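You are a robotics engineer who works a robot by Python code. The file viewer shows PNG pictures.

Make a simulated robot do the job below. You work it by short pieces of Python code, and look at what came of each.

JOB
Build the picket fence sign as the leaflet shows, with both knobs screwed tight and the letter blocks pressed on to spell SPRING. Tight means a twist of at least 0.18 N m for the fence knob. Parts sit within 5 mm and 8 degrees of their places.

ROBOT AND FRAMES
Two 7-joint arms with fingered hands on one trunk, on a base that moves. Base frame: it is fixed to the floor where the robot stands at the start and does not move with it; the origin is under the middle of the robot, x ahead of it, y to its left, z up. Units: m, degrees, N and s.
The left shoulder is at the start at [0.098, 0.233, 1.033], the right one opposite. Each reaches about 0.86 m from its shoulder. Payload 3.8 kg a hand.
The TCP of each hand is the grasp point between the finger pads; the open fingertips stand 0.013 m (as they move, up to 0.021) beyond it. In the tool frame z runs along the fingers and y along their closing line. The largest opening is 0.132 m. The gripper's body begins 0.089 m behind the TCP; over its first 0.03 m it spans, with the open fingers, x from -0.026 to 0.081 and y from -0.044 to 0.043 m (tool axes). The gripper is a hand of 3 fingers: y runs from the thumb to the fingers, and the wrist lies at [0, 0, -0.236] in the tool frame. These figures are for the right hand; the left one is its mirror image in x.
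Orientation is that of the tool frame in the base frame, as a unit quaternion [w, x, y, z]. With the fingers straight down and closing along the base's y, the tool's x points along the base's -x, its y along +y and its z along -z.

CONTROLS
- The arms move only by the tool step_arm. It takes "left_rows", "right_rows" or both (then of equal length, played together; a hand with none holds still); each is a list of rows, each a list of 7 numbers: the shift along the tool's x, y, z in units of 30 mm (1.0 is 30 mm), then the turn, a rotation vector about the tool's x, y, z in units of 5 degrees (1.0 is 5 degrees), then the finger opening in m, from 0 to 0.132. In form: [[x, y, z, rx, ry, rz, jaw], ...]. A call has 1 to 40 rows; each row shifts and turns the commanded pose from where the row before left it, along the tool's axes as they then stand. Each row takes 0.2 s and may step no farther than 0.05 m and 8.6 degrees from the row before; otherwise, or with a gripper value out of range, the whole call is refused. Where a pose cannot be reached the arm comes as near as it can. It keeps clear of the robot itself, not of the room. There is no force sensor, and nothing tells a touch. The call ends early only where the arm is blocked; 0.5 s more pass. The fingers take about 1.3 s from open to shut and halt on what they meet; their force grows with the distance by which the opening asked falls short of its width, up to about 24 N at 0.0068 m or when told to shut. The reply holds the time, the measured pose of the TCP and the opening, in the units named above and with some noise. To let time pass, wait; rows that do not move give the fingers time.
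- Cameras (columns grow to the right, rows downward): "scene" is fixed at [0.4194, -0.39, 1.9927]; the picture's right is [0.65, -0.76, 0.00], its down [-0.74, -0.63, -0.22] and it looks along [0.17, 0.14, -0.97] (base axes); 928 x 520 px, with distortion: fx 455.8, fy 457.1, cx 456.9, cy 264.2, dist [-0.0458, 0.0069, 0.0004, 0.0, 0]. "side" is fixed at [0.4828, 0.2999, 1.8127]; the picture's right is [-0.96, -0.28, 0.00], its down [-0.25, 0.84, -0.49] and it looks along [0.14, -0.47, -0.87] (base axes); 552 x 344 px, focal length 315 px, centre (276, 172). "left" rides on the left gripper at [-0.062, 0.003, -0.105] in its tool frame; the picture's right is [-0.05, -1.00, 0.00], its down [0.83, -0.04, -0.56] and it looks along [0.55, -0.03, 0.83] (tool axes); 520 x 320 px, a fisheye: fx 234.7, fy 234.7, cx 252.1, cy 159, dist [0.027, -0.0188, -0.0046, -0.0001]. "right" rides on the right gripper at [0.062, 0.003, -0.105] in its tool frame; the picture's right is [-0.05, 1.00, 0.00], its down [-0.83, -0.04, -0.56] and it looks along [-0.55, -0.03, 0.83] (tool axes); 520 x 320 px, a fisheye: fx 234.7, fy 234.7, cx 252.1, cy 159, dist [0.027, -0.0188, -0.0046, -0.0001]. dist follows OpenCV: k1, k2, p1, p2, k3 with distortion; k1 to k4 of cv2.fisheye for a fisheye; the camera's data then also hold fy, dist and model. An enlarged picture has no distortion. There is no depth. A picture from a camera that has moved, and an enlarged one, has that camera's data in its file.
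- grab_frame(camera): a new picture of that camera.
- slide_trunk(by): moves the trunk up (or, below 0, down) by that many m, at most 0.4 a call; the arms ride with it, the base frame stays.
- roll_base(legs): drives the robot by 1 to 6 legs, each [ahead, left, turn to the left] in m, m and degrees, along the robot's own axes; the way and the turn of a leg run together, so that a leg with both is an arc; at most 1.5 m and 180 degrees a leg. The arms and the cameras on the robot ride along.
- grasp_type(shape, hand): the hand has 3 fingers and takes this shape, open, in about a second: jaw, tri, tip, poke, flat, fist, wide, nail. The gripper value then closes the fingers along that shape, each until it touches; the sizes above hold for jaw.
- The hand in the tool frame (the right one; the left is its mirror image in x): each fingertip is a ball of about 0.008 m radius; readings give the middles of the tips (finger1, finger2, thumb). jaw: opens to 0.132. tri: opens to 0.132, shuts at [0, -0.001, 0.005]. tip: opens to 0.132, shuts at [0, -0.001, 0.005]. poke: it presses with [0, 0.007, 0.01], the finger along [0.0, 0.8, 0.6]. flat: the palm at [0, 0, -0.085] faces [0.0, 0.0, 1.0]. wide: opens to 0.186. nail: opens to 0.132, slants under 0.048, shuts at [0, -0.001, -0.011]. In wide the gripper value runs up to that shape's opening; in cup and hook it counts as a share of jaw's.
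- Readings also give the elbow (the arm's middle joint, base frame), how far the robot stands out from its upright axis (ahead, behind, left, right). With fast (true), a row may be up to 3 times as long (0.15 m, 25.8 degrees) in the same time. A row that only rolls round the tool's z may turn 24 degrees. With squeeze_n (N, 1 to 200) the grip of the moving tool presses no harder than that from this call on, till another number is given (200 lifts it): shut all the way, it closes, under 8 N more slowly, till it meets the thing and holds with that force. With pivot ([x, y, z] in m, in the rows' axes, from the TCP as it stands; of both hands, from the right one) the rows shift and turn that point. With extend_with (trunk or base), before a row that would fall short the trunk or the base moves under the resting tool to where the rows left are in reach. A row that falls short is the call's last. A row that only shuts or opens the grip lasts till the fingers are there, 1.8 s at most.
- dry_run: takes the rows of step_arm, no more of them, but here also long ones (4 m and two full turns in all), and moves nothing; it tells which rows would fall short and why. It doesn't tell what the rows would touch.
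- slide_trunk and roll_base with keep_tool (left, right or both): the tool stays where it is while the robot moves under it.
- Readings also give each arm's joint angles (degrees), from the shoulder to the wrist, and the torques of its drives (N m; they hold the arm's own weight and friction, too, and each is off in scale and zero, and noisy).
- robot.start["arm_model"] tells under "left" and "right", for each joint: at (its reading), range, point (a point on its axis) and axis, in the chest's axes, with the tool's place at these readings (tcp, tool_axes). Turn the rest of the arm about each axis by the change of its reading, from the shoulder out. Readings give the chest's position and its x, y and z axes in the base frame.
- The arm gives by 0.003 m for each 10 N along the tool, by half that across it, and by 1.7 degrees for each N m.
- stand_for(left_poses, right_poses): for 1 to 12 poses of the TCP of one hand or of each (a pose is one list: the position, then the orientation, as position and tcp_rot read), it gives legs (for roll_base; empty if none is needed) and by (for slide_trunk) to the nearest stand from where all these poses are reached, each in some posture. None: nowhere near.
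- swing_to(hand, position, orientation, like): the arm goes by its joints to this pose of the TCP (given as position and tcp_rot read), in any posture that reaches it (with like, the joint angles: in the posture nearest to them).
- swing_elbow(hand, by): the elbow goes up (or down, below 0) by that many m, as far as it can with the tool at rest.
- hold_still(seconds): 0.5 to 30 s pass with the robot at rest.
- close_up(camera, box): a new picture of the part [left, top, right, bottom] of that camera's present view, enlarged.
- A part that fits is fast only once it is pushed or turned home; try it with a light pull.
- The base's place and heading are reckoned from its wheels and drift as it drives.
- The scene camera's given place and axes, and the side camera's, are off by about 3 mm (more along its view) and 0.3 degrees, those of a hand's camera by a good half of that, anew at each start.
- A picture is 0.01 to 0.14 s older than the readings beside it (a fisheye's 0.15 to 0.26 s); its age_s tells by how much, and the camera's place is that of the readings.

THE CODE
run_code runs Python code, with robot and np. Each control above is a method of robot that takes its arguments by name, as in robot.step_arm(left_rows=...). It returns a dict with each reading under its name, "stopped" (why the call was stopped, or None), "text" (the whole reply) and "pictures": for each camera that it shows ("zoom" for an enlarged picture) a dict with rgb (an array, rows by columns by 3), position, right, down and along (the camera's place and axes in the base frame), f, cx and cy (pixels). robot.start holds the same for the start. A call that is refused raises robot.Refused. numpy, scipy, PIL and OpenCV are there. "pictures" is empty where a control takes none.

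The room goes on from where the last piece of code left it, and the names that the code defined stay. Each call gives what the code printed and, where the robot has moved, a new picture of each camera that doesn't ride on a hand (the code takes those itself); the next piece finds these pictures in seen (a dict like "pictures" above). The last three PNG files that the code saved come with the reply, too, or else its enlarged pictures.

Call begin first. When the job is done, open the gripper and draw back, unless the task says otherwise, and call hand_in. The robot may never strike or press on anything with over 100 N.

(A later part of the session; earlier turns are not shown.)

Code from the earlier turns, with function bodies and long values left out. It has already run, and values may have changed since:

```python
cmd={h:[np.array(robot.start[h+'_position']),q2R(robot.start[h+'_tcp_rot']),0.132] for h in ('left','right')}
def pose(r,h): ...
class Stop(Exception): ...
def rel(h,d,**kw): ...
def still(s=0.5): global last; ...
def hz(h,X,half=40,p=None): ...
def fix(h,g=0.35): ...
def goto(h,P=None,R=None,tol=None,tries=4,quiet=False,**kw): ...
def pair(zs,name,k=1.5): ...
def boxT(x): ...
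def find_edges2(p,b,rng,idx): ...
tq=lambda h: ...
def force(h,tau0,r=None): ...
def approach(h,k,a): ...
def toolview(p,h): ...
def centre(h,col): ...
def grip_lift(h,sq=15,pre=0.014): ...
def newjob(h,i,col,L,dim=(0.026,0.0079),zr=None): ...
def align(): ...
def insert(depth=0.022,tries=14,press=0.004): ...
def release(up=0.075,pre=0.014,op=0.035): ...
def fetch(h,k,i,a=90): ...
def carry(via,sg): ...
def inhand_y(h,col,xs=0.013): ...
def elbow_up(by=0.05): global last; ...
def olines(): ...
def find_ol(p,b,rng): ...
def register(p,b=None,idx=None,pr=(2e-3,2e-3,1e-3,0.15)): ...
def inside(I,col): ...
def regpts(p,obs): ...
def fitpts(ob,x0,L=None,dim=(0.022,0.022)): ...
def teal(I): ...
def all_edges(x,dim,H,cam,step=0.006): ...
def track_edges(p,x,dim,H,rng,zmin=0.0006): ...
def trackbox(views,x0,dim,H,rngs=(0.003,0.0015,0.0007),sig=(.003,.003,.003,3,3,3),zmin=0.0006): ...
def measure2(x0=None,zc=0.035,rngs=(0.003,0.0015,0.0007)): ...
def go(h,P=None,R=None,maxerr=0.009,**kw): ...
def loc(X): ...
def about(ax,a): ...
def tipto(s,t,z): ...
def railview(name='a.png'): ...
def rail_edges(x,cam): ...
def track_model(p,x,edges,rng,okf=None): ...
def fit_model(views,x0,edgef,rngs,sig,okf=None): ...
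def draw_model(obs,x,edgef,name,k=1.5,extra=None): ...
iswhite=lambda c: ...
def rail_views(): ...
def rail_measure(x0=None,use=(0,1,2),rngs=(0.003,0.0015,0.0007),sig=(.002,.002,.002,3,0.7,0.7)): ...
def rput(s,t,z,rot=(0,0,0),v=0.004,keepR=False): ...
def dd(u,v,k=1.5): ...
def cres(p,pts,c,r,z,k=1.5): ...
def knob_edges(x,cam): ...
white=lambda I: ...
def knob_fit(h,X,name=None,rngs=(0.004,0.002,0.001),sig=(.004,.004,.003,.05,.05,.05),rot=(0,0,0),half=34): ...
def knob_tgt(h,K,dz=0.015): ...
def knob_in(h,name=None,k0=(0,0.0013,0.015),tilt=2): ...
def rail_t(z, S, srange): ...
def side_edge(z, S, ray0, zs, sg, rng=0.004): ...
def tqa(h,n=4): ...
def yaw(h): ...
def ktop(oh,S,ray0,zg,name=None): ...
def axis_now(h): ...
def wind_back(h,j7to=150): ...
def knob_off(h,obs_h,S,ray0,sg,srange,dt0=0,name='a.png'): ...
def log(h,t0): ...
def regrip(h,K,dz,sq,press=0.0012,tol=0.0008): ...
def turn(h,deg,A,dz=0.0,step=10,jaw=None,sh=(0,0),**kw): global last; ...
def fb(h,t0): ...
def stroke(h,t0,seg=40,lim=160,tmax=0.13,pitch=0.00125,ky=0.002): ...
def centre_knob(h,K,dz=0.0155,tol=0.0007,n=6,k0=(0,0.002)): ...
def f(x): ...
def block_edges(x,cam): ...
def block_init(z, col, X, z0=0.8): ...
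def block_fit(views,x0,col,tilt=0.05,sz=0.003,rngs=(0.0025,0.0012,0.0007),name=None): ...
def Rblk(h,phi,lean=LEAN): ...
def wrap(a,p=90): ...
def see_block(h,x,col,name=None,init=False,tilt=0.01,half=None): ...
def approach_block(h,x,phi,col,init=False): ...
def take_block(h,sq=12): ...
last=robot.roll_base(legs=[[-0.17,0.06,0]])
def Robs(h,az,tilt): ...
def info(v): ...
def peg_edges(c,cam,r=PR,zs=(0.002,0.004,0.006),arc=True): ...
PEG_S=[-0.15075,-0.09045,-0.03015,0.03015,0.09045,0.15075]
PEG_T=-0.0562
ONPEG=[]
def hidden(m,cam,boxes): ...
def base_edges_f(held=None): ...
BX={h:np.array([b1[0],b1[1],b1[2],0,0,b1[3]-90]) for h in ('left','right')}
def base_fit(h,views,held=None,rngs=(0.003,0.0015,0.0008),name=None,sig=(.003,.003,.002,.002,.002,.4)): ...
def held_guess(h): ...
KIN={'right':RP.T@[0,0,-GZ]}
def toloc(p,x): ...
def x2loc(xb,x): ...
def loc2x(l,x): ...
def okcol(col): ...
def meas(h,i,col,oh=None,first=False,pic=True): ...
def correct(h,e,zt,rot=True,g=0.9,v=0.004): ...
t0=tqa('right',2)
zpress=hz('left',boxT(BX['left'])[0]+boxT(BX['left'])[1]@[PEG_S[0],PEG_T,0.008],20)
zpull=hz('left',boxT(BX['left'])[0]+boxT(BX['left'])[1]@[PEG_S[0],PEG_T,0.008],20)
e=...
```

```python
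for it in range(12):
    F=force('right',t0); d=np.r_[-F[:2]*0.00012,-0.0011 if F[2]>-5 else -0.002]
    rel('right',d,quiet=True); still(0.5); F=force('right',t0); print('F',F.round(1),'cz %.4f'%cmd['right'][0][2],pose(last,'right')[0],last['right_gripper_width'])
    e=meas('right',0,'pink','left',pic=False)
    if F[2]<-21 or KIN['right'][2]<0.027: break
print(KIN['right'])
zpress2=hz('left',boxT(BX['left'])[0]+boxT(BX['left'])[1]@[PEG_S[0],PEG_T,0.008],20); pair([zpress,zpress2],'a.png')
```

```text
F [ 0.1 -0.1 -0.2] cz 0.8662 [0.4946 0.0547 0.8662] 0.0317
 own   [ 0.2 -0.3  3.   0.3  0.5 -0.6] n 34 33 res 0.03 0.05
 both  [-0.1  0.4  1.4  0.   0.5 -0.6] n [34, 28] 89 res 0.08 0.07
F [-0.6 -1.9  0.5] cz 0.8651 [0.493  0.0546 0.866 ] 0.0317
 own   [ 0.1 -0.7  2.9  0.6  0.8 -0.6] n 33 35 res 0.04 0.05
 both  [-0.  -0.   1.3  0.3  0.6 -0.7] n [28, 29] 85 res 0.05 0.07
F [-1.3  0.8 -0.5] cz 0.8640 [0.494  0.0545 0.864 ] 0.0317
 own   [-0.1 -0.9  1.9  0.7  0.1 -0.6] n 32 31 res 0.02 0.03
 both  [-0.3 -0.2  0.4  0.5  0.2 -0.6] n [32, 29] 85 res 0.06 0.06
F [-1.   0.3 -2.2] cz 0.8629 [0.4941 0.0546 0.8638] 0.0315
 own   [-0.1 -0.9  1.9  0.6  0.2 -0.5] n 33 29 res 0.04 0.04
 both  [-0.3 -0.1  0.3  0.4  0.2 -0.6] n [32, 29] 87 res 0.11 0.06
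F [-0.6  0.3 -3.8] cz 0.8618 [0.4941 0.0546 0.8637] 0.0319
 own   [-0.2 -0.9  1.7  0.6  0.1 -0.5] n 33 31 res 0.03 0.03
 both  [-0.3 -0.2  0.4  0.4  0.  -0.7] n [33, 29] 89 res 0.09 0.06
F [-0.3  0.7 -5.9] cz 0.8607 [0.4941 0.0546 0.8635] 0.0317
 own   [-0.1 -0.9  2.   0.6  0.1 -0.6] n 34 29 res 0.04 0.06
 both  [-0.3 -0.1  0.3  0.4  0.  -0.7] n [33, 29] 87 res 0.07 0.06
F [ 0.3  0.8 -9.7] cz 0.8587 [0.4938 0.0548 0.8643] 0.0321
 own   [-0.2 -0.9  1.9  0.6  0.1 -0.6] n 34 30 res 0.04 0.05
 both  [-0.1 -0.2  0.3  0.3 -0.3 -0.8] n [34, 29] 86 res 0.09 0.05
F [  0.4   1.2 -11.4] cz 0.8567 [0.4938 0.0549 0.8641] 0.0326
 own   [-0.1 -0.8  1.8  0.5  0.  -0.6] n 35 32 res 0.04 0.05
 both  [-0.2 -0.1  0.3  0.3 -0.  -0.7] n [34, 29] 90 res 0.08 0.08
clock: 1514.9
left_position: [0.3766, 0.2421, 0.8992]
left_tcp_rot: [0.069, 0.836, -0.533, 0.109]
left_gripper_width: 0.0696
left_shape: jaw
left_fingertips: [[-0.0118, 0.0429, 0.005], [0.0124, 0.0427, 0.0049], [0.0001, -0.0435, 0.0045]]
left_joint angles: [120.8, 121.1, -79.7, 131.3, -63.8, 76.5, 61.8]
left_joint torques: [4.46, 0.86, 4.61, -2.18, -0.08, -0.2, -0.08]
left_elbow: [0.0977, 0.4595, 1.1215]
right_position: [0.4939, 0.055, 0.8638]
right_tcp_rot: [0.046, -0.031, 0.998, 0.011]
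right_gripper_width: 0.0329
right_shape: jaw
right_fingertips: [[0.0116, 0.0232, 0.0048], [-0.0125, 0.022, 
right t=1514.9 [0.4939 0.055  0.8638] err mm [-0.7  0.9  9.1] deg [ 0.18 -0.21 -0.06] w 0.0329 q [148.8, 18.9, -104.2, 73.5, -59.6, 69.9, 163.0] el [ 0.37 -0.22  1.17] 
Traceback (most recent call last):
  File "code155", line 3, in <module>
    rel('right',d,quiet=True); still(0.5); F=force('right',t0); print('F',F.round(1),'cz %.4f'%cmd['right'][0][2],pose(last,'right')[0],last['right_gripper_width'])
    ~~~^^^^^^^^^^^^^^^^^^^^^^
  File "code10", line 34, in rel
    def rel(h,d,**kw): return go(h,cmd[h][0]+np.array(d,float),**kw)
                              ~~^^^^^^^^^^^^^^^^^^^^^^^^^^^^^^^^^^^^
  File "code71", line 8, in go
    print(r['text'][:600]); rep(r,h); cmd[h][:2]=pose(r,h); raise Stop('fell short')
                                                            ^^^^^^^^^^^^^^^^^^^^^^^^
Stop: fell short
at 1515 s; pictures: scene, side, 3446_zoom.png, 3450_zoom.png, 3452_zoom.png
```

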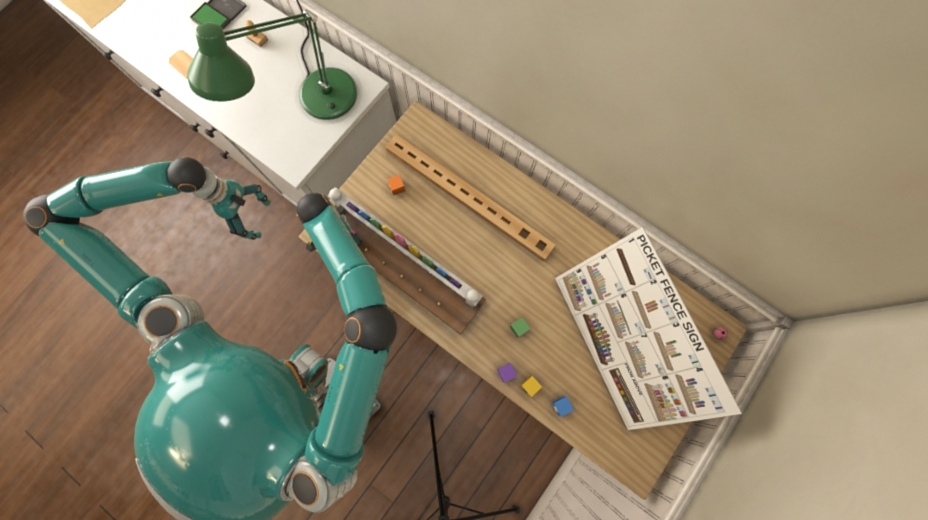

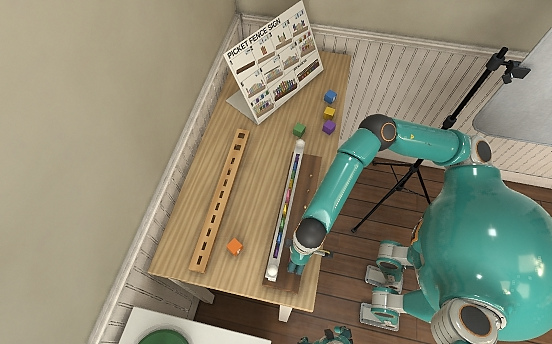

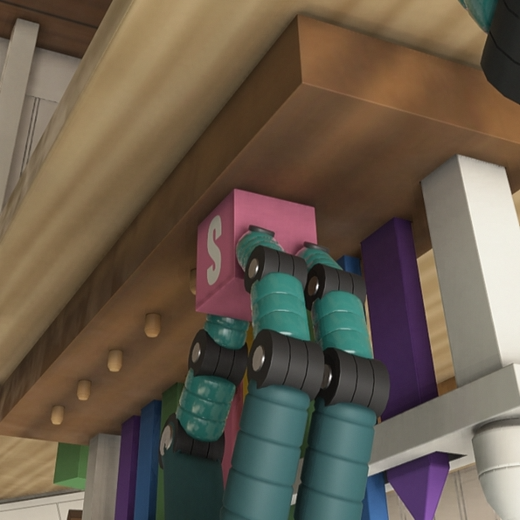

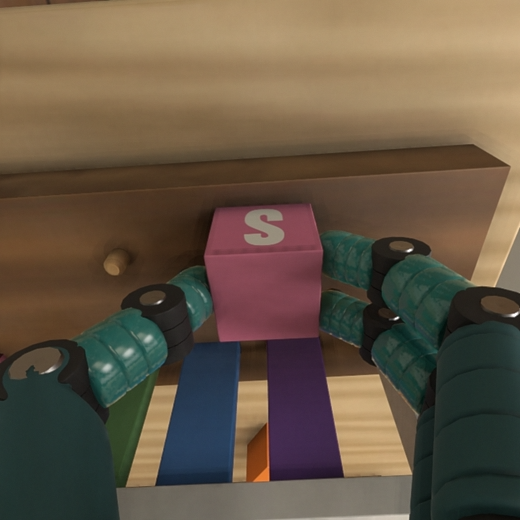

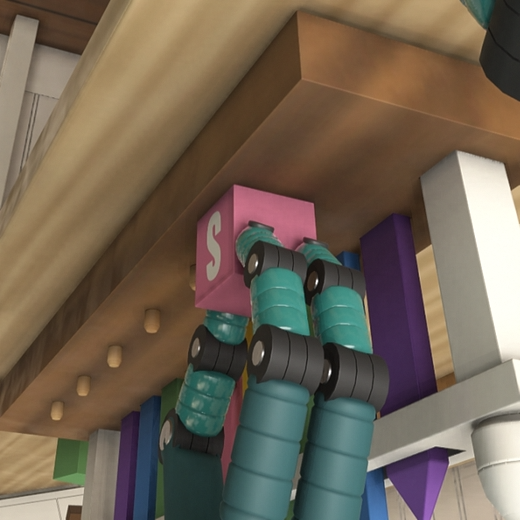

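```python
cmd['right'][0]=np.array([0.4946,0.0541,0.8547]); print(force('right',t0).round(1))
rel('right',[0,0,0.006],v=0.002,quiet=True); still(0.5)
for it in range(8):
    F=force('right',t0); rel('right',np.r_[-F[:2]*0.0001,0.0013 if F[2]<-1.5 else 0.001],quiet=True); still(0.5); F=force('right',t0); print('F',F.round(1),'cz %.4f'%cmd['right'][0][2],pose(last,'right')[0])
    if F[2]>-1.5: e=meas('right',0,'pink','left',pic=False)
    if F[2]>1.3 or e[2]>0.0012: break
```

```text
[  0.9   1.3 -14.8]
F [-0.8 -3.1 -4.1] cz 0.8620 [0.4938 0.0544 0.8644]
F [ 0.3 -2.4 -3.1] cz 0.8633 [0.4939 0.0544 0.8645]
F [ 1.  -3.1 -1.3] cz 0.8646 [0.4941 0.0543 0.8647]
 own   [ 0.1 -0.9  2.1  0.6  0.3 -0.8] n 35 29 res 0.04 0.04
 both  [-0.2  0.   0.3  0.4  0.5 -0.7] n [30, 28] 85 res 0.05 0.06
F [ 0.  -1.4  0.6] cz 0.8656 [0.4937 0.0543 0.8658]
 own   [ 0.2 -0.6  3.8  0.6  0.3 -0.7] n 35 33 res 0.03 0.03
 both  [ 0.   0.1  2.1  0.3  0.4 -0.8] n [35, 28] 86 res 0.07 0.06
at 1520 s; pictures: scene, side, 3466_zoom.png, 3470_zoom.png, 3472_zoom.png
```

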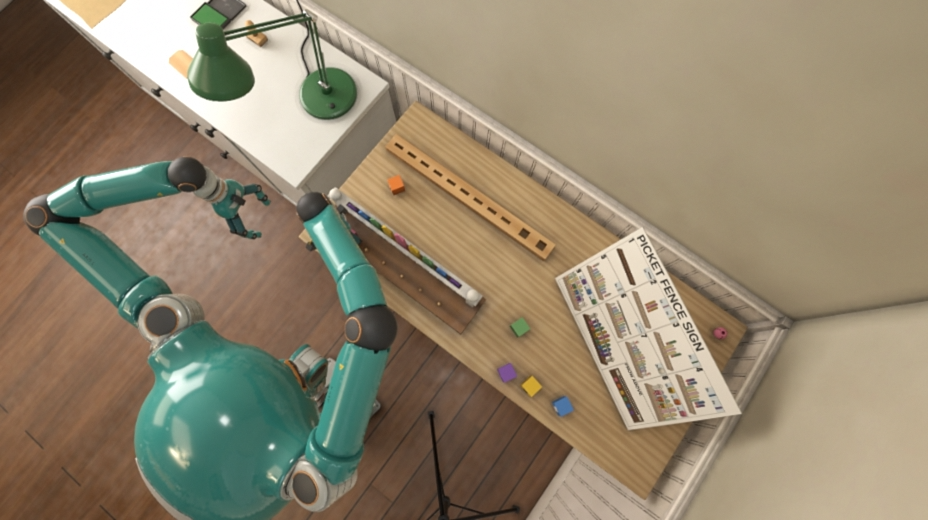

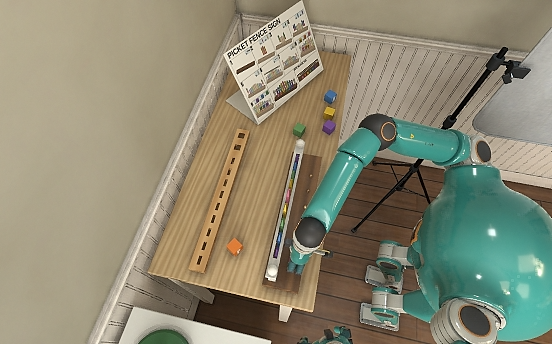

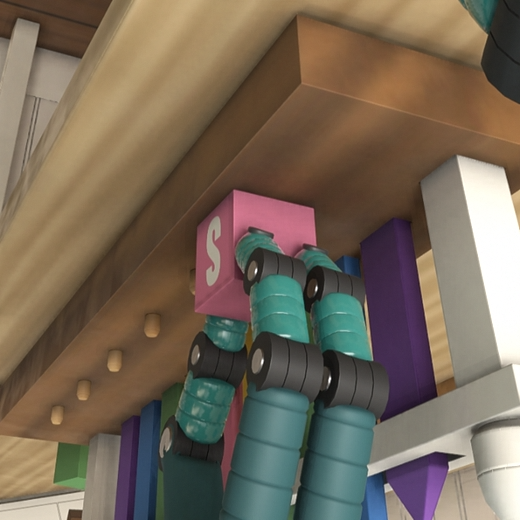

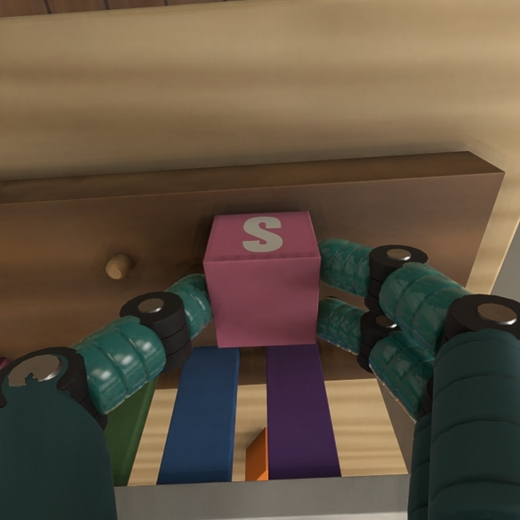

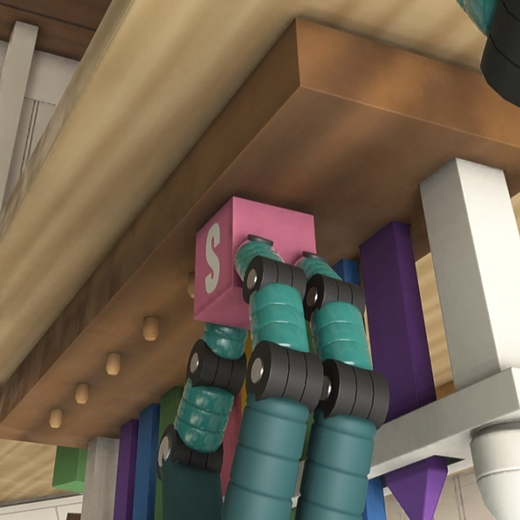

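```python
def press_home(h,i,col,oh,t0,Fp=12):
    for it in range(10):
        F=force(h,t0); rel(h,np.r_[-F[:2]*0.0001,-0.0015],quiet=True,maxerr=0.014); still(0.5); F=force(h,t0)
        if F[2]<-Fp: break
    print('pressed',F.round(1),last[h+'_gripper_width']); e=meas(h,i,col,oh,pic=False)
    for it in range(6):
        F=force(h,t0)
        if F[2]>-6.5: break
        rel(h,[0,0,min(0.003,(-F[2]-5)*0.0004+0.0005)],quiet=True,maxerr=0.014); still(0.5)
    print('eased',force(h,t0).round(1))
    go(h,jaw=0.0395,quiet=True,maxerr=0.014); still(0.6); print('open',last[h+'_gripper_width'],pose(last,h)[0],force(h,t0).round(1)); return e
e=press_home('right',0,'pink','left',t0)
def block_seen(oh,i,col,name=None):
    o,R=boxT(BX[oh]); z=hz(oh,o+R@[PEG_S[i],PEG_T,0.012],42); l=np.array([PEG_S[i],PEG_T,0.0004,0,0,0])
    x3,o3,m3=base_fit(oh,[z],loc2x(l,BX[oh]),rngs=(0.002,0.001,0.0007)); BX[oh]=x3
    l2,o4,m4=fit_model([toloc(z,x3)],l,block_edges,(0.004,0.002,0.0008),(.0003,.0003,.003,1,1,3),okcol(col))
    print(' seen',((l2-l*[1,1,0,0,0,0])*[1e3,1e3,1e3,1,1,1]).round(1),len(o4[0][1]),round(m4,2))
    if name: draw_model(o4,l2,block_edges,name)
    return l2
block_seen('left',0,'pink')
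go('right',jaw=0.0,squeeze_n=1,quiet=True); still(1.0); print('w',last['right_gripper_width']); t1=tqa('right',2); block_seen('left',0,'pink')
for it in range(4):
    rel('right',[0,0,0.0015],quiet=True); ta=tqa('right',2); print(force('right',t1).round(1),pose(last,'right')[0],last['right_gripper_width']); l=block_seen('left',0,'pink','a.png')
    if l[2]>0.002: break
```

```text
pressed [ -0.4  -0.5 -14.4] 0.0331
 own   [-0.4 -0.9  1.8  0.5  0.2 -0.6] n 35 31 res 0.04 0.04
 both  [-0.6  0.   0.2  0.5  0.1 -0.8] n [35, 29] 88 res 0.10 0.06
eased [-1.7 -0.8 -6. ]
open 0.0401 [0.4935 0.0547 0.8605] [ 0.1 -0.1 -0.1]
 seen [-1.  -0.2  0.7  0.6 -1.2 -1.1] 29 0.05
w 0.0354
 seen [-0.5  0.1  0.4  0.4 -0.9 -1.1] 28 0.05
[ 0.1 -0.4  0.7] [0.493  0.0548 0.862 ] 0.0354
 seen [-2.2 -0.6  2.2  0.8 -0.7 -0.6] 29 0.05
at 1534 s; pictures: scene, side, a.png
```

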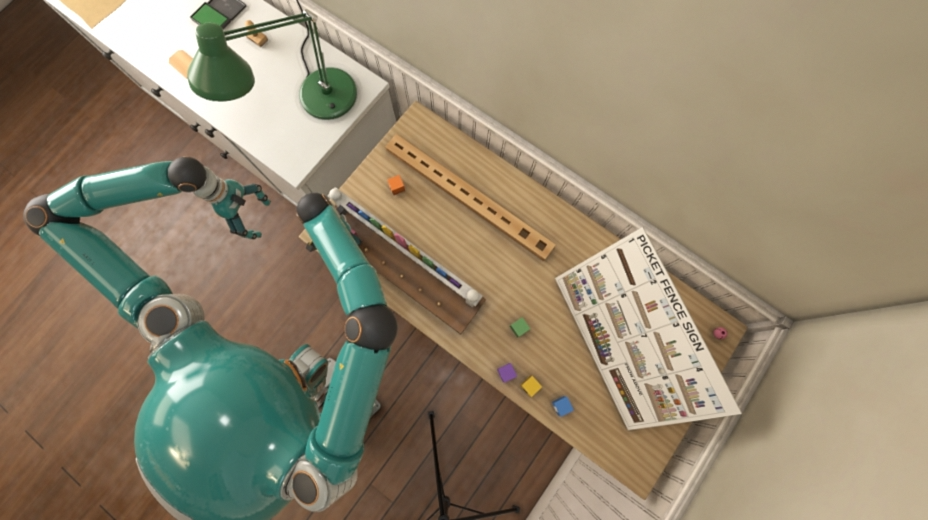

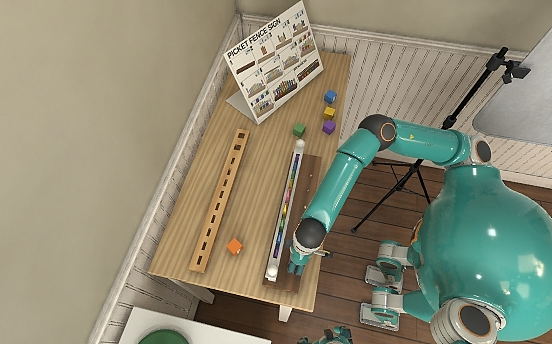

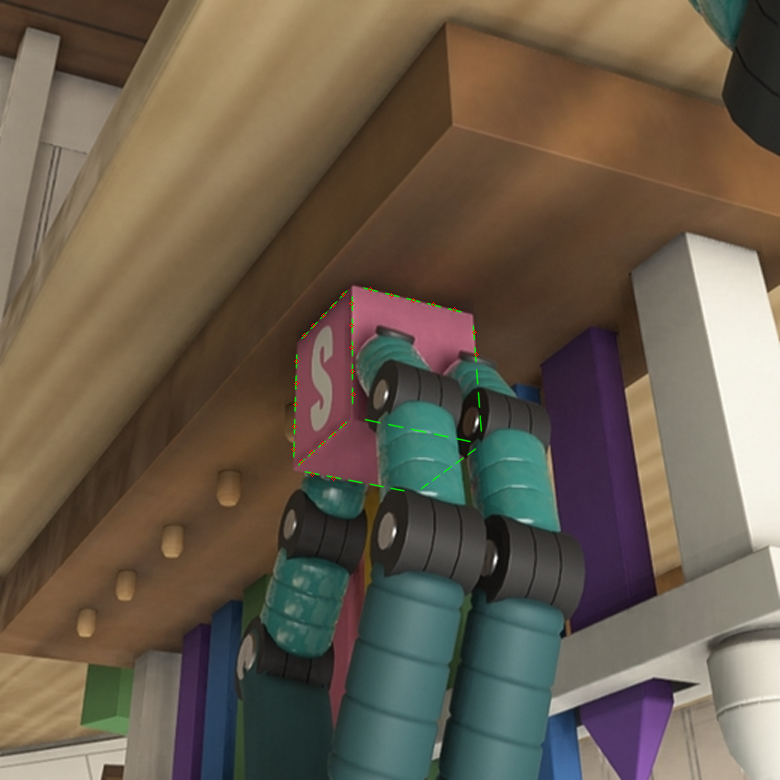

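```python
def block_seen(oh,i,col,name=None,st=(-0.0003,0.0)):
    o,R=boxT(BX[oh]); z=hz(oh,o+R@[PEG_S[i],PEG_T,0.012],42); l=np.array([PEG_S[i]+st[0],PEG_T+st[1],0.0004,0,0,0])
    x3,o3,m3=base_fit(oh,[z],loc2x(l,BX[oh]),rngs=(0.002,0.001,0.0007)); BX[oh]=x3
    l2,o4,m4=fit_model([toloc(z,x3)],l,block_edges,(0.004,0.002,0.0008),(.000005,.000005,.003,.01,.01,3),okcol(col))
    print(' seen',((l2-[PEG_S[i],PEG_T,0,0,0,0])*[1e3,1e3,1e3,1,1,1]).round(1),len(o4[0][1]),round(m4,2))
    if name: draw_model(o4,l2,block_edges,name)
    return l2
l=block_seen('left',0,'pink')
for it in range(3):
    if l[2]>0.002: break
    rel('right',[0,0,0.0015],quiet=True); ta=tqa('right',2); print(force('right',t1).round(1),pose(last,'right')[0],last['right_gripper_width']); l=block_seen('left',0,'pink')
z=hz('left',boxT(BX['left'])[0]+boxT(BX['left'])[1]@[PEG_S[0],PEG_T,0.008],20); pair([zpress,z],'a.png')
```

```text
seen [-0.3  0.   0.9  0.  -0.  -0.8] 30 0.12
[ 0.2 -0.5  0.2] [0.4918 0.0553 0.8652] 0.0354
 seen [-0.3  0.   2.6  0.  -0.  -1. ] 30 0.12
at 1536 s; pictures: scene, side, a.png
```

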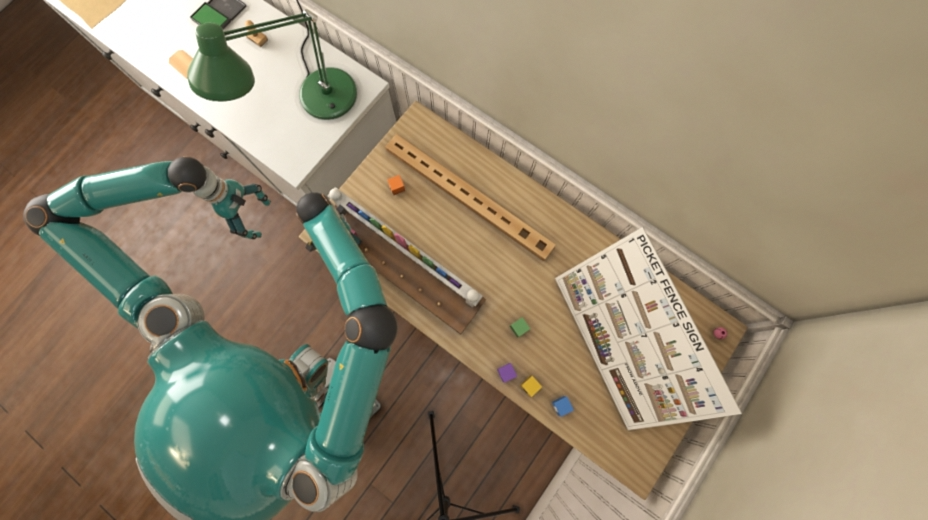

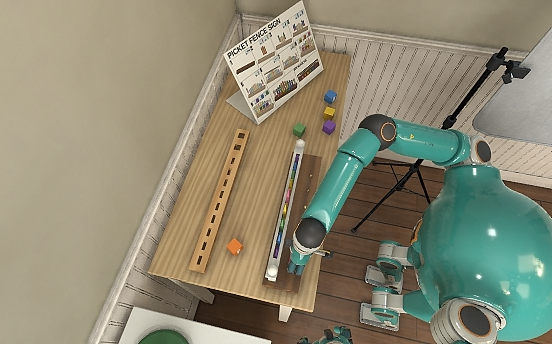

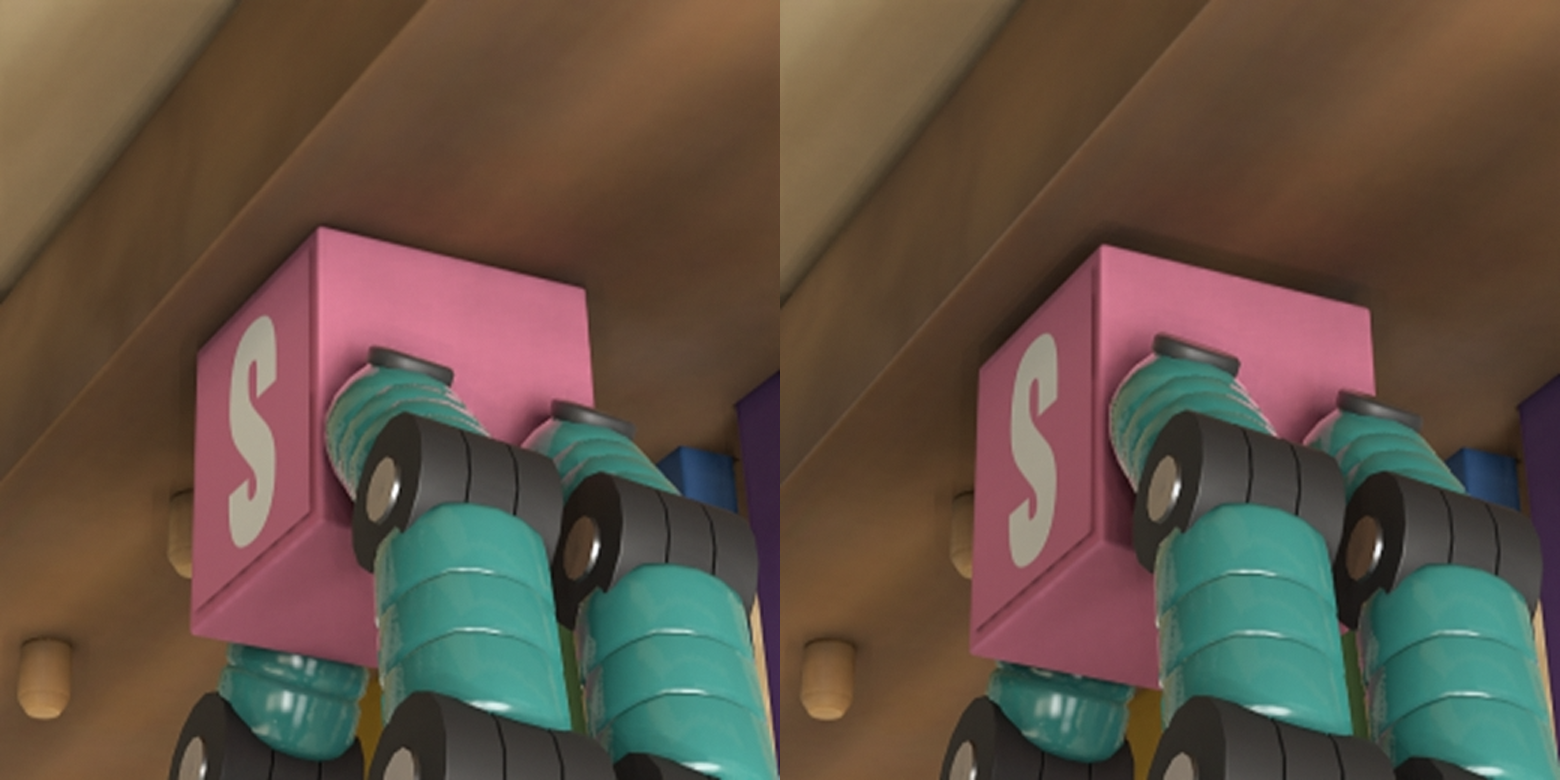

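```python
go('right',jaw=0.0,squeeze_n=18,quiet=True); still(0.5); print(last['right_gripper_width'])
rel('right',[0,0,0.016],v=0.003,quiet=True); still(0.5)
KIN['right']=KIN['right']*[1,1,0]+[0,0,0.0275]
e=meas('right',0,'pink','left',first=True,pic=False); e=meas('right',0,'pink','left',pic=False); print(KIN)
def align_blk(h,i,col,oh,e,zt=0.0135):
    for it in range(7):
        correct(h,e,zt,rot=abs(e[3:]).max()>0.8,g=0.7); e=meas(h,i,col,oh,pic=False)
        if np.hypot(e[0],e[1])<0.0008 and e[2]<0.0165: return e
    raise Stop('not aligned')
def insert_blk(h,i,col,oh):
    t0=tqa(h,2)
    for it in range(12):
        rel(h,[0,0,-0.0018],quiet=True); still(0.5); F=force(h,t0); print('F',F.round(1),'cz %.4f'%cmd[h][0][2],pose(last,h)[0],last[h+'_gripper_width'])
        e=meas(h,i,col,oh,pic=False)
        if F[2]<-3.5 or e[2]<0.0007: break
    return e,t0
e=align_blk('right',0,'pink','left',e); e,t0=insert_blk('right',0,'pink','left')
e=meas('right',0,'pink','left')
```

```text
0.0326
 own   [-0.6 -1.  21.7  1.3 -0.5 -0.6] n 33 34 res 0.01 0.02
 both  [-0.7 -0.2 20.   1.1 -0.7 -0.7] n [26, 28] 97 res 0.05 0.06
 own   [-0.5 -1.  21.8  1.4 -0.4 -0.6] n 33 34 res 0.02 0.03
 both  [-0.7 -0.2 19.9  1.  -0.6 -0.7] n [26, 28] 97 res 0.05 0.07
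{'right': array([ 0.0034, -0.0015,  0.0279])}
 own   [-0.6 -1.3 15.4  0.4  0.  -0.1] n 32 32 res 0.03 0.03
 both  [-0.9 -0.4 13.5  0.1  0.2 -0.2] n [21, 26] 94 res 0.06 0.07
 own   [-0.7 -1.4 15.4  0.4  0.1 -0.1] n 33 31 res 0.03 0.02
 both  [-0.9 -0.6 13.6  0.1 -0.1 -0.1] n [26, 26] 93 res 0.04 0.07
 own   [ 0.1  0.1 15.4  0.3  0.1 -0.1] n 33 33 res 0.03 0.03
 both  [-0.1  0.9 13.5  0.  -0.  -0.2] n [26, 26] 95 res 0.06 0.06
 own   [ 0.8 -0.6 15.3  0.3  0.  -0.1] n 32 31 res 0.03 0.03
 both  [ 0.5  0.2 13.7  0.1  0.1 -0. ] n [27, 28] 96 res 0.06 0.07
F [-0.2 -0.1  0.6] cz 0.8714 [0.4941 0.0526 0.8707] 0.0323
 own   [ 2.   0.  12.4 -0.2 -0.3 -0.2] n 32 33 res 0.02 0.04
 both  [ 1.7  0.9 10.7 -0.4 -0.2 -0.2] n [27, 26] 95 res 0.07 0.07
F [-0.1  0.2 -2.8] cz 0.8696 [0.4937 0.0529 0.8707] 0.0323
 own   [ 1.9  0.2 11.8 -0.1 -0.2 -0.1] n 32 32 res 0.03 0.04
 both  [ 1.6  0.8 10.2 -0.5 -0.1 -0.2] n [27, 27] 93 res 0.06 0.06
F [ 0.9  1.3 -6.1] cz 0.8678 [0.4943 0.0532 0.8704] 0.0324
 own   [ 1.8  0.2 11.9 -1.1 -0.2 -0.1] n 32 33 res 0.03 0.03
 both  [ 1.6  1.  10.2 -1.4 -0.2 -0. ] n [26, 28] 92 res 0.06 0.07
 own   [ 1.8  0.3 11.9 -1.  -0.1 -0. ] n 32 33 res 0.03 0.03
 both  [ 1.6  1.  10.2 -1.4 -0.1 -0.1] n [27, 27] 90 res 0.05 0.07
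at 1547 s; pictures: scene, side, b.png, a.png, c.png
```

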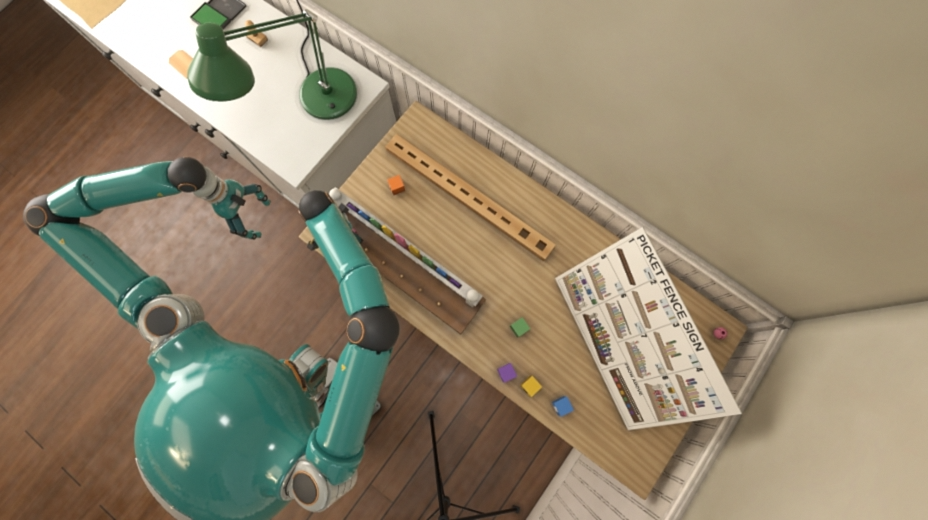

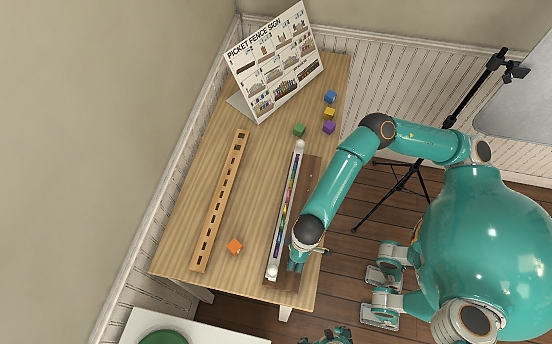

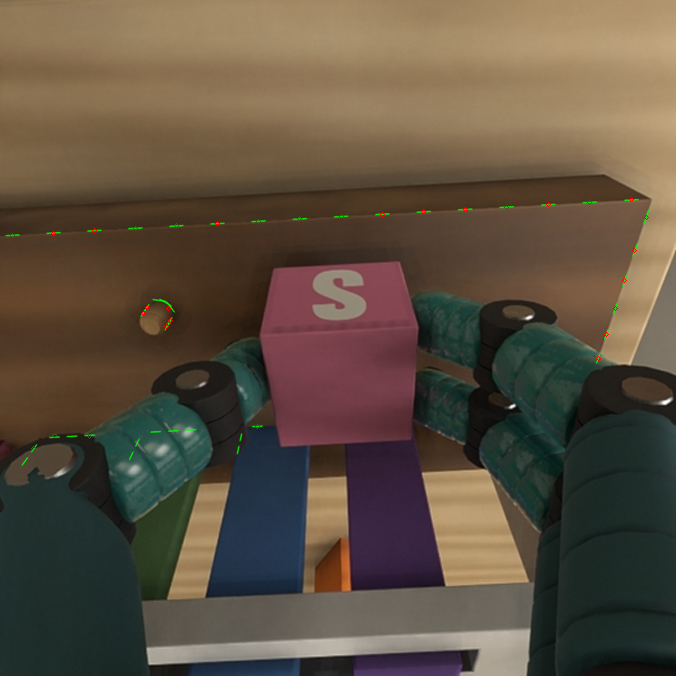

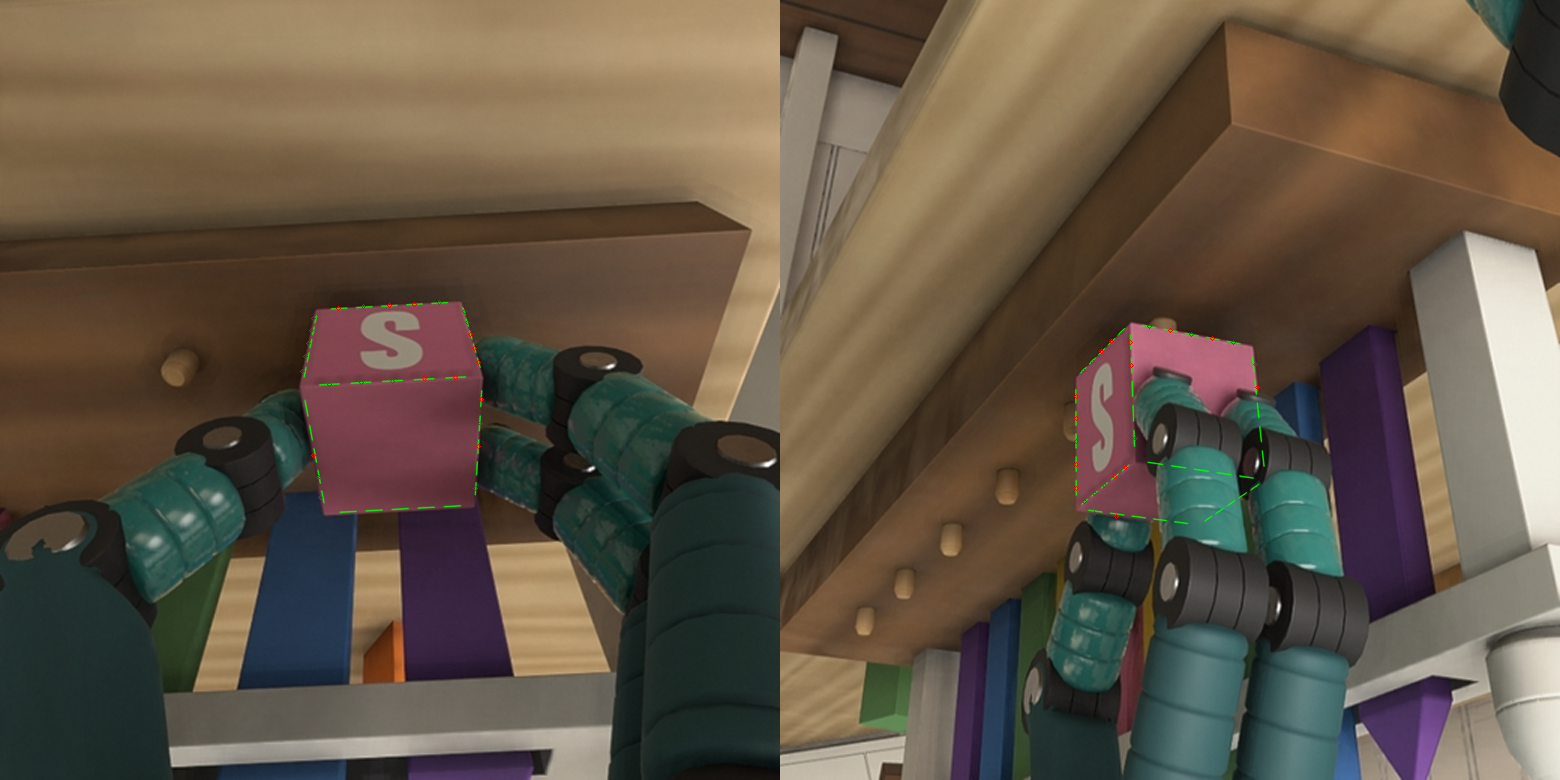

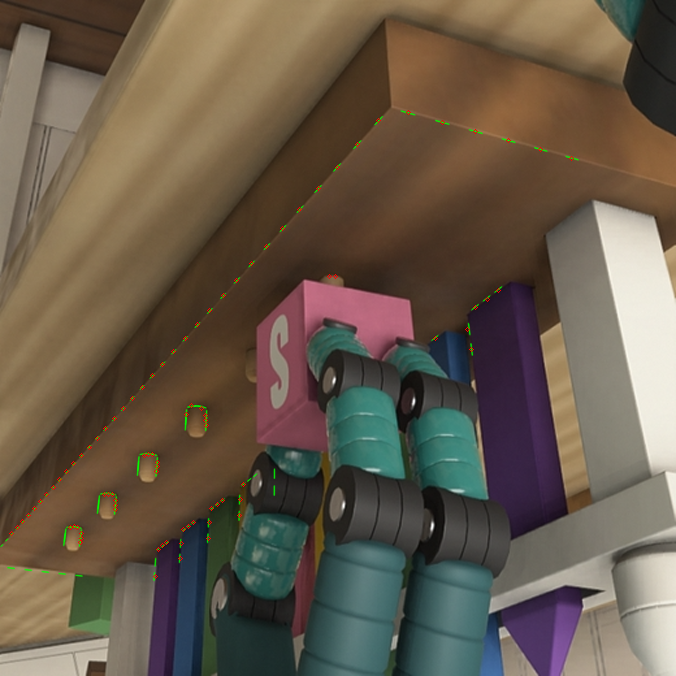

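```python
E0=np.array([-0.0002,0.0001,0,0,0,0])
def insert_blk(h,i,col,oh,e,t0):
    for it in range(22):
        F=force(h,t0); d=e-E0; o,R=boxT(BX[h]); lat=np.hypot(d[0],d[1])
        if e[2]>0.0088:
            if F[2]<-2: mv=R@[-d[0]*0.8,-d[1]*0.8,0.0005-F[2]*0.0004]
            elif lat>0.0012: mv=R@[-d[0]*0.8,-d[1]*0.8,0.0118-e[2]]
            else: mv=R@[-d[0]*0.6,-d[1]*0.6,max(-0.0035,0.0078-e[2])]
        else:
            if F[2]<-4 or e[2]<0.0007: return e
            mv=np.r_[-F[:2]*0.00012,-0.0018]
        rel(h,mv,quiet=True); still(0.5); print('F',force(h,t0).round(1),'cz %.4f'%cmd[h][0][2],last[h+'_gripper_width']); e=meas(h,i,col,oh,pic=False)
    raise Stop('not in')
e=insert_blk('right',0,'pink','left',e,t0)
e=press_home('right',0,'pink','left',t0,Fp=11)
l=block_seen('left',0,'pink')
go('right',jaw=0.0,squeeze_n=1,quiet=True); still(1.0); print('w',last['right_gripper_width']); t1=tqa('right',2); block_seen('left',0,'pink')
for it in range(4):
    rel('right',[0,0,0.0015],quiet=True); ta=tqa('right',2); print(force('right',t1).round(1),pose(last,'right')[0],last['right_gripper_width']); l=block_seen('left',0,'pink')
    if l[2]>0.0015: break
z=hz('left',boxT(BX['left'])[0]+boxT(BX['left'])[1]@[PEG_S[0],PEG_T,0.008],20); pair([zpress,z],'a.png')
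```

```text
F [-0.2 -0.1  0.4] cz 0.8708 0.0323
 own   [-0.  -0.7 11.2 -0.4 -0.   0.1] n 33 29 res 0.03 0.03
 both  [-0.3  0.1  9.7 -0.6  0.1 -0. ] n [33, 27] 90 res 0.12 0.06
F [-0.3 -0.   0. ] cz 0.8689 0.0323
 own   [ 0.2 -0.5 10.3 -0.4 -0.1 -0. ] n 33 31 res 0.02 0.02
 both  [-0.1  0.2  8.6 -0.7  0.  -0.1] n [27, 26] 89 res 0.06 0.06
F [-0.2 -0.1 -0.4] cz 0.8671 0.0323
 own   [ 0.  -0.6  8.7 -0.5 -0.1 -0. ] n 31 30 res 0.02 0.04
 both  [-0.1  0.1  7.  -0.8 -0.1 -0.1] n [26, 27] 92 res 0.07 0.06
F [-0.1  0.1 -0.2] cz 0.8653 0.0323
 own   [-0.  -0.6  6.6 -0.4 -0.1  0.2] n 33 28 res 0.02 0.04
 both  [-0.1  0.1  4.9 -0.8 -0.3 -0.2] n [27, 26] 88 res 0.07 0.06
F [ 1.1 -2.8 -0.9] cz 0.8635 0.0323
 own   [ 0.2 -0.4  5.5 -1.3  0.2  0.1] n 35 29 res 0.01 0.04
 both  [-0.   0.3  3.7 -1.6  0.3 -0.2] n [29, 26] 89 res 0.06 0.07
F [ 0.7 -1.6 -1.5] cz 0.8617 0.0323
 own   [ 0.2 -0.4  3.8 -1.1  0.1  0.1] n 35 32 res 0.02 0.05
 both  [ 0.   0.3  2.1 -1.5  0.1 -0.1] n [29, 26] 87 res 0.05 0.06
F [ 0.7 -0.6 -1.6] cz 0.8599 0.0323
 own   [ 0.1 -0.4  2.2 -0.3  0.1  0.1] n 31 30 res 0.01 0.05
 both  [-0.2  0.5  0.5 -0.5  0.2 -0. ] n [25, 27] 84 res 0.07 0.05
pressed [  1.7   0.8 -11.5] 0.0325
 own   [-0.3 -0.6  2.   0.4  0.1  0.1] n 32 30 res 0.03 0.04
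 both  [-0.3  0.   0.6  0.2 -0.1 -0.3] n [33, 26] 83 res 0.06 0.06
eased [-0.4 -1.4 -6.3]
open 0.0398 [0.4916 0.0545 0.8577] [-0.1  0.2 -0.4]
 seen [-0.3  0.   0.5 -0.  -0.  -0.4] 28 0.1
w 0.0343
 seen [-0.3  0.   0.5  0.  -0.  -0.2] 29 0.1
[-0.1  0.1  1.6] [0.4922 0.0549 0.8595] 0.0343
 seen [-0.3  0.   0.5  0.  -0.  -0.1] 29 0.1
[ 0.6 -1.   1.2] [0.4913 0.0538 0.8599] 0.0335
 seen [-0.3  0.   0.5  0.  -0.  -0.1] 27 0.09
[-0.1 -0.5  1.7] [0.4919 0.055  0.8622] 0.0335
 seen [-0.3  0.   0.4 -0.  -0.  -0.3] 27 0.08
[ 0.3 -0.   1.5] [0.4923 0.0533 0.8635] 0.0335
 seen [-0.3  0.   0.4 -0.  -0.  -0.2] 29 0.1
at 1570 s; pictures: scene, side, a.png
```

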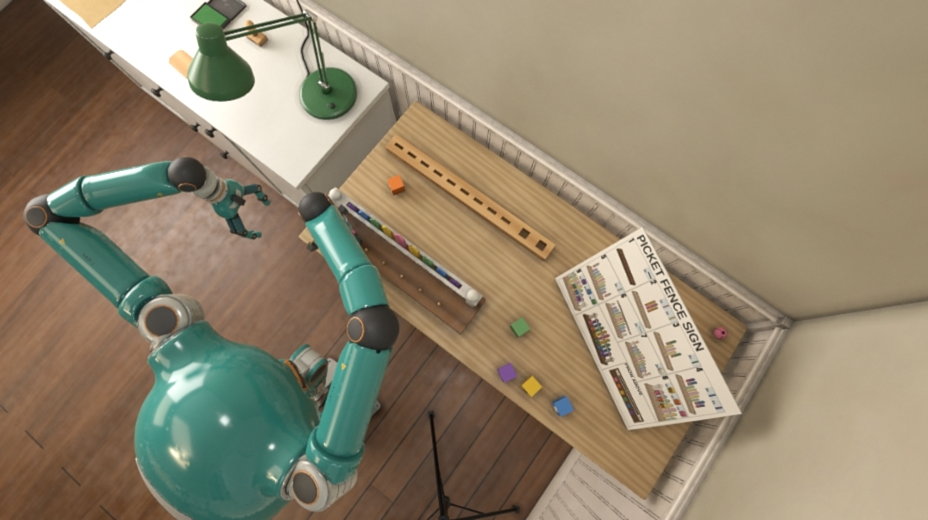

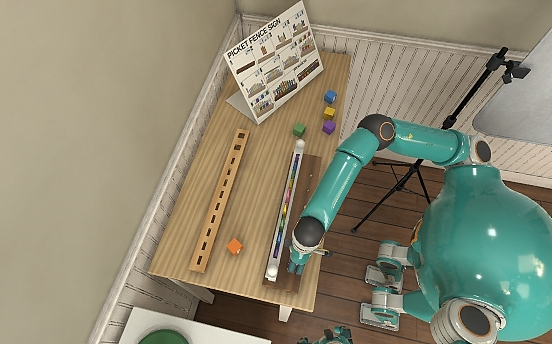

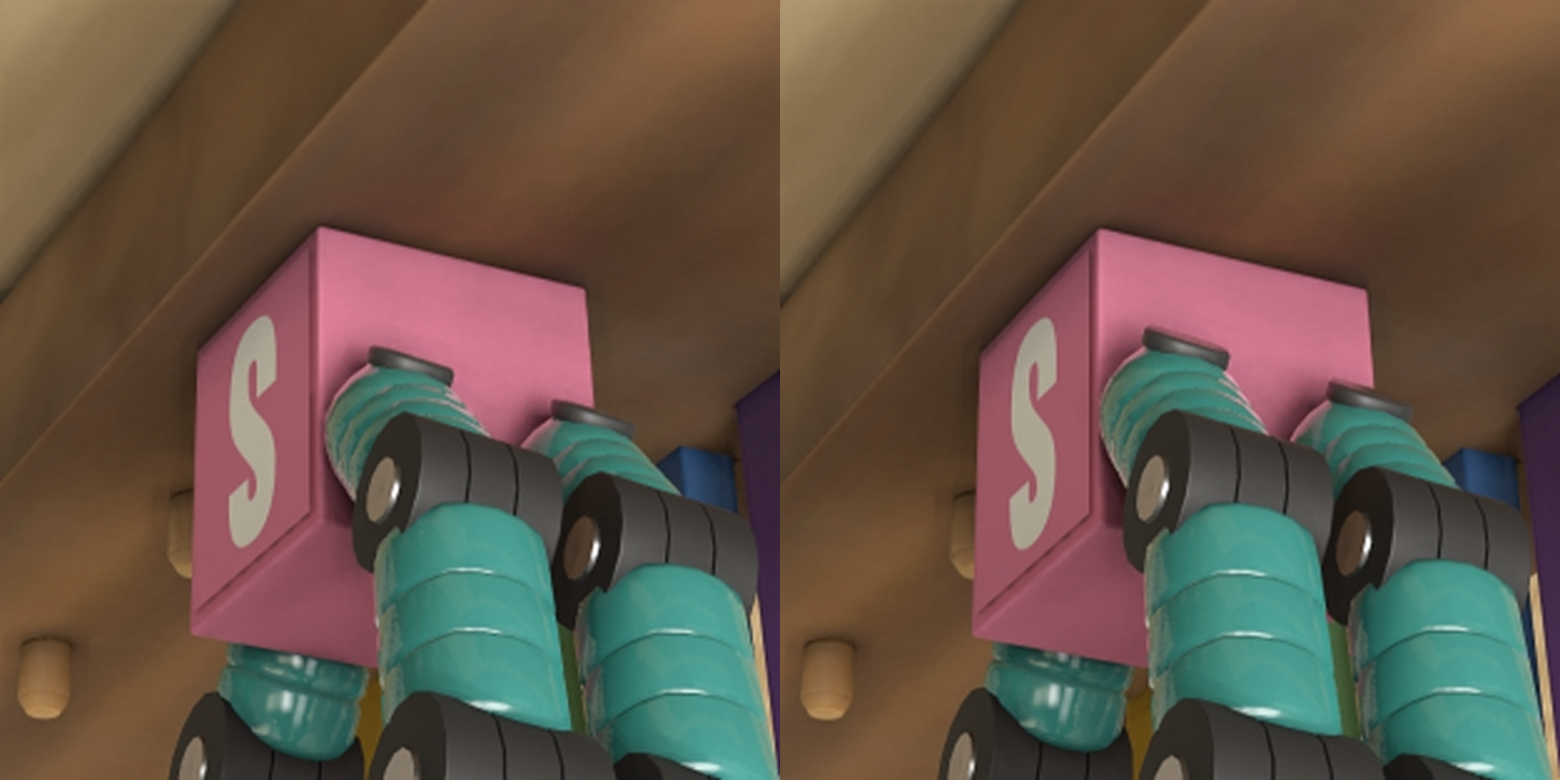

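```python
go('right',jaw=0.046,quiet=True); still(0.5); fix('right',0.7)
goto('right',cmd['right'][0]+[0,0,0.035],v=0.006); ONPEG.append(0)
l=block_seen('left',0,'pink','a.png')
goto('right',[0.47,-0.02,0.93],Rblk('right',200),v=0.015)
goto('right',[0.47,-0.30,0.95],Rblk('right',230),v=0.02)
```

```text
right t=1574 [0.493  0.0556 0.8982] err [ 0.   1.8 -0.3] rot [-0.1  0.1 -0. ] w 0.0449 q [ 150.   20. -102.   71.  -57.   74.  160.] lamp 0.114
 seen [-0.3  0.   1.1  0.   0.  -0.2] 43 0.21
right t=1576 [ 0.4689 -0.0206  0.9304] err [-1.1 -0.6  0.4] rot [-0.1 -0.2 -0. ] w 0.0449 q [ 154.   36. -100.   92.  -61.   73.  150.] lamp 0.114
right t=1580 [ 0.4706 -0.2981  0.9508] err [0.6 1.9 0.8] rot [-0.1 -0.   0.1] w 0.0451 q [ 150.   84. -100.  114.  -65.   83.   97.] lamp 0.114
at 1580 s; pictures: scene, side, a.png
```

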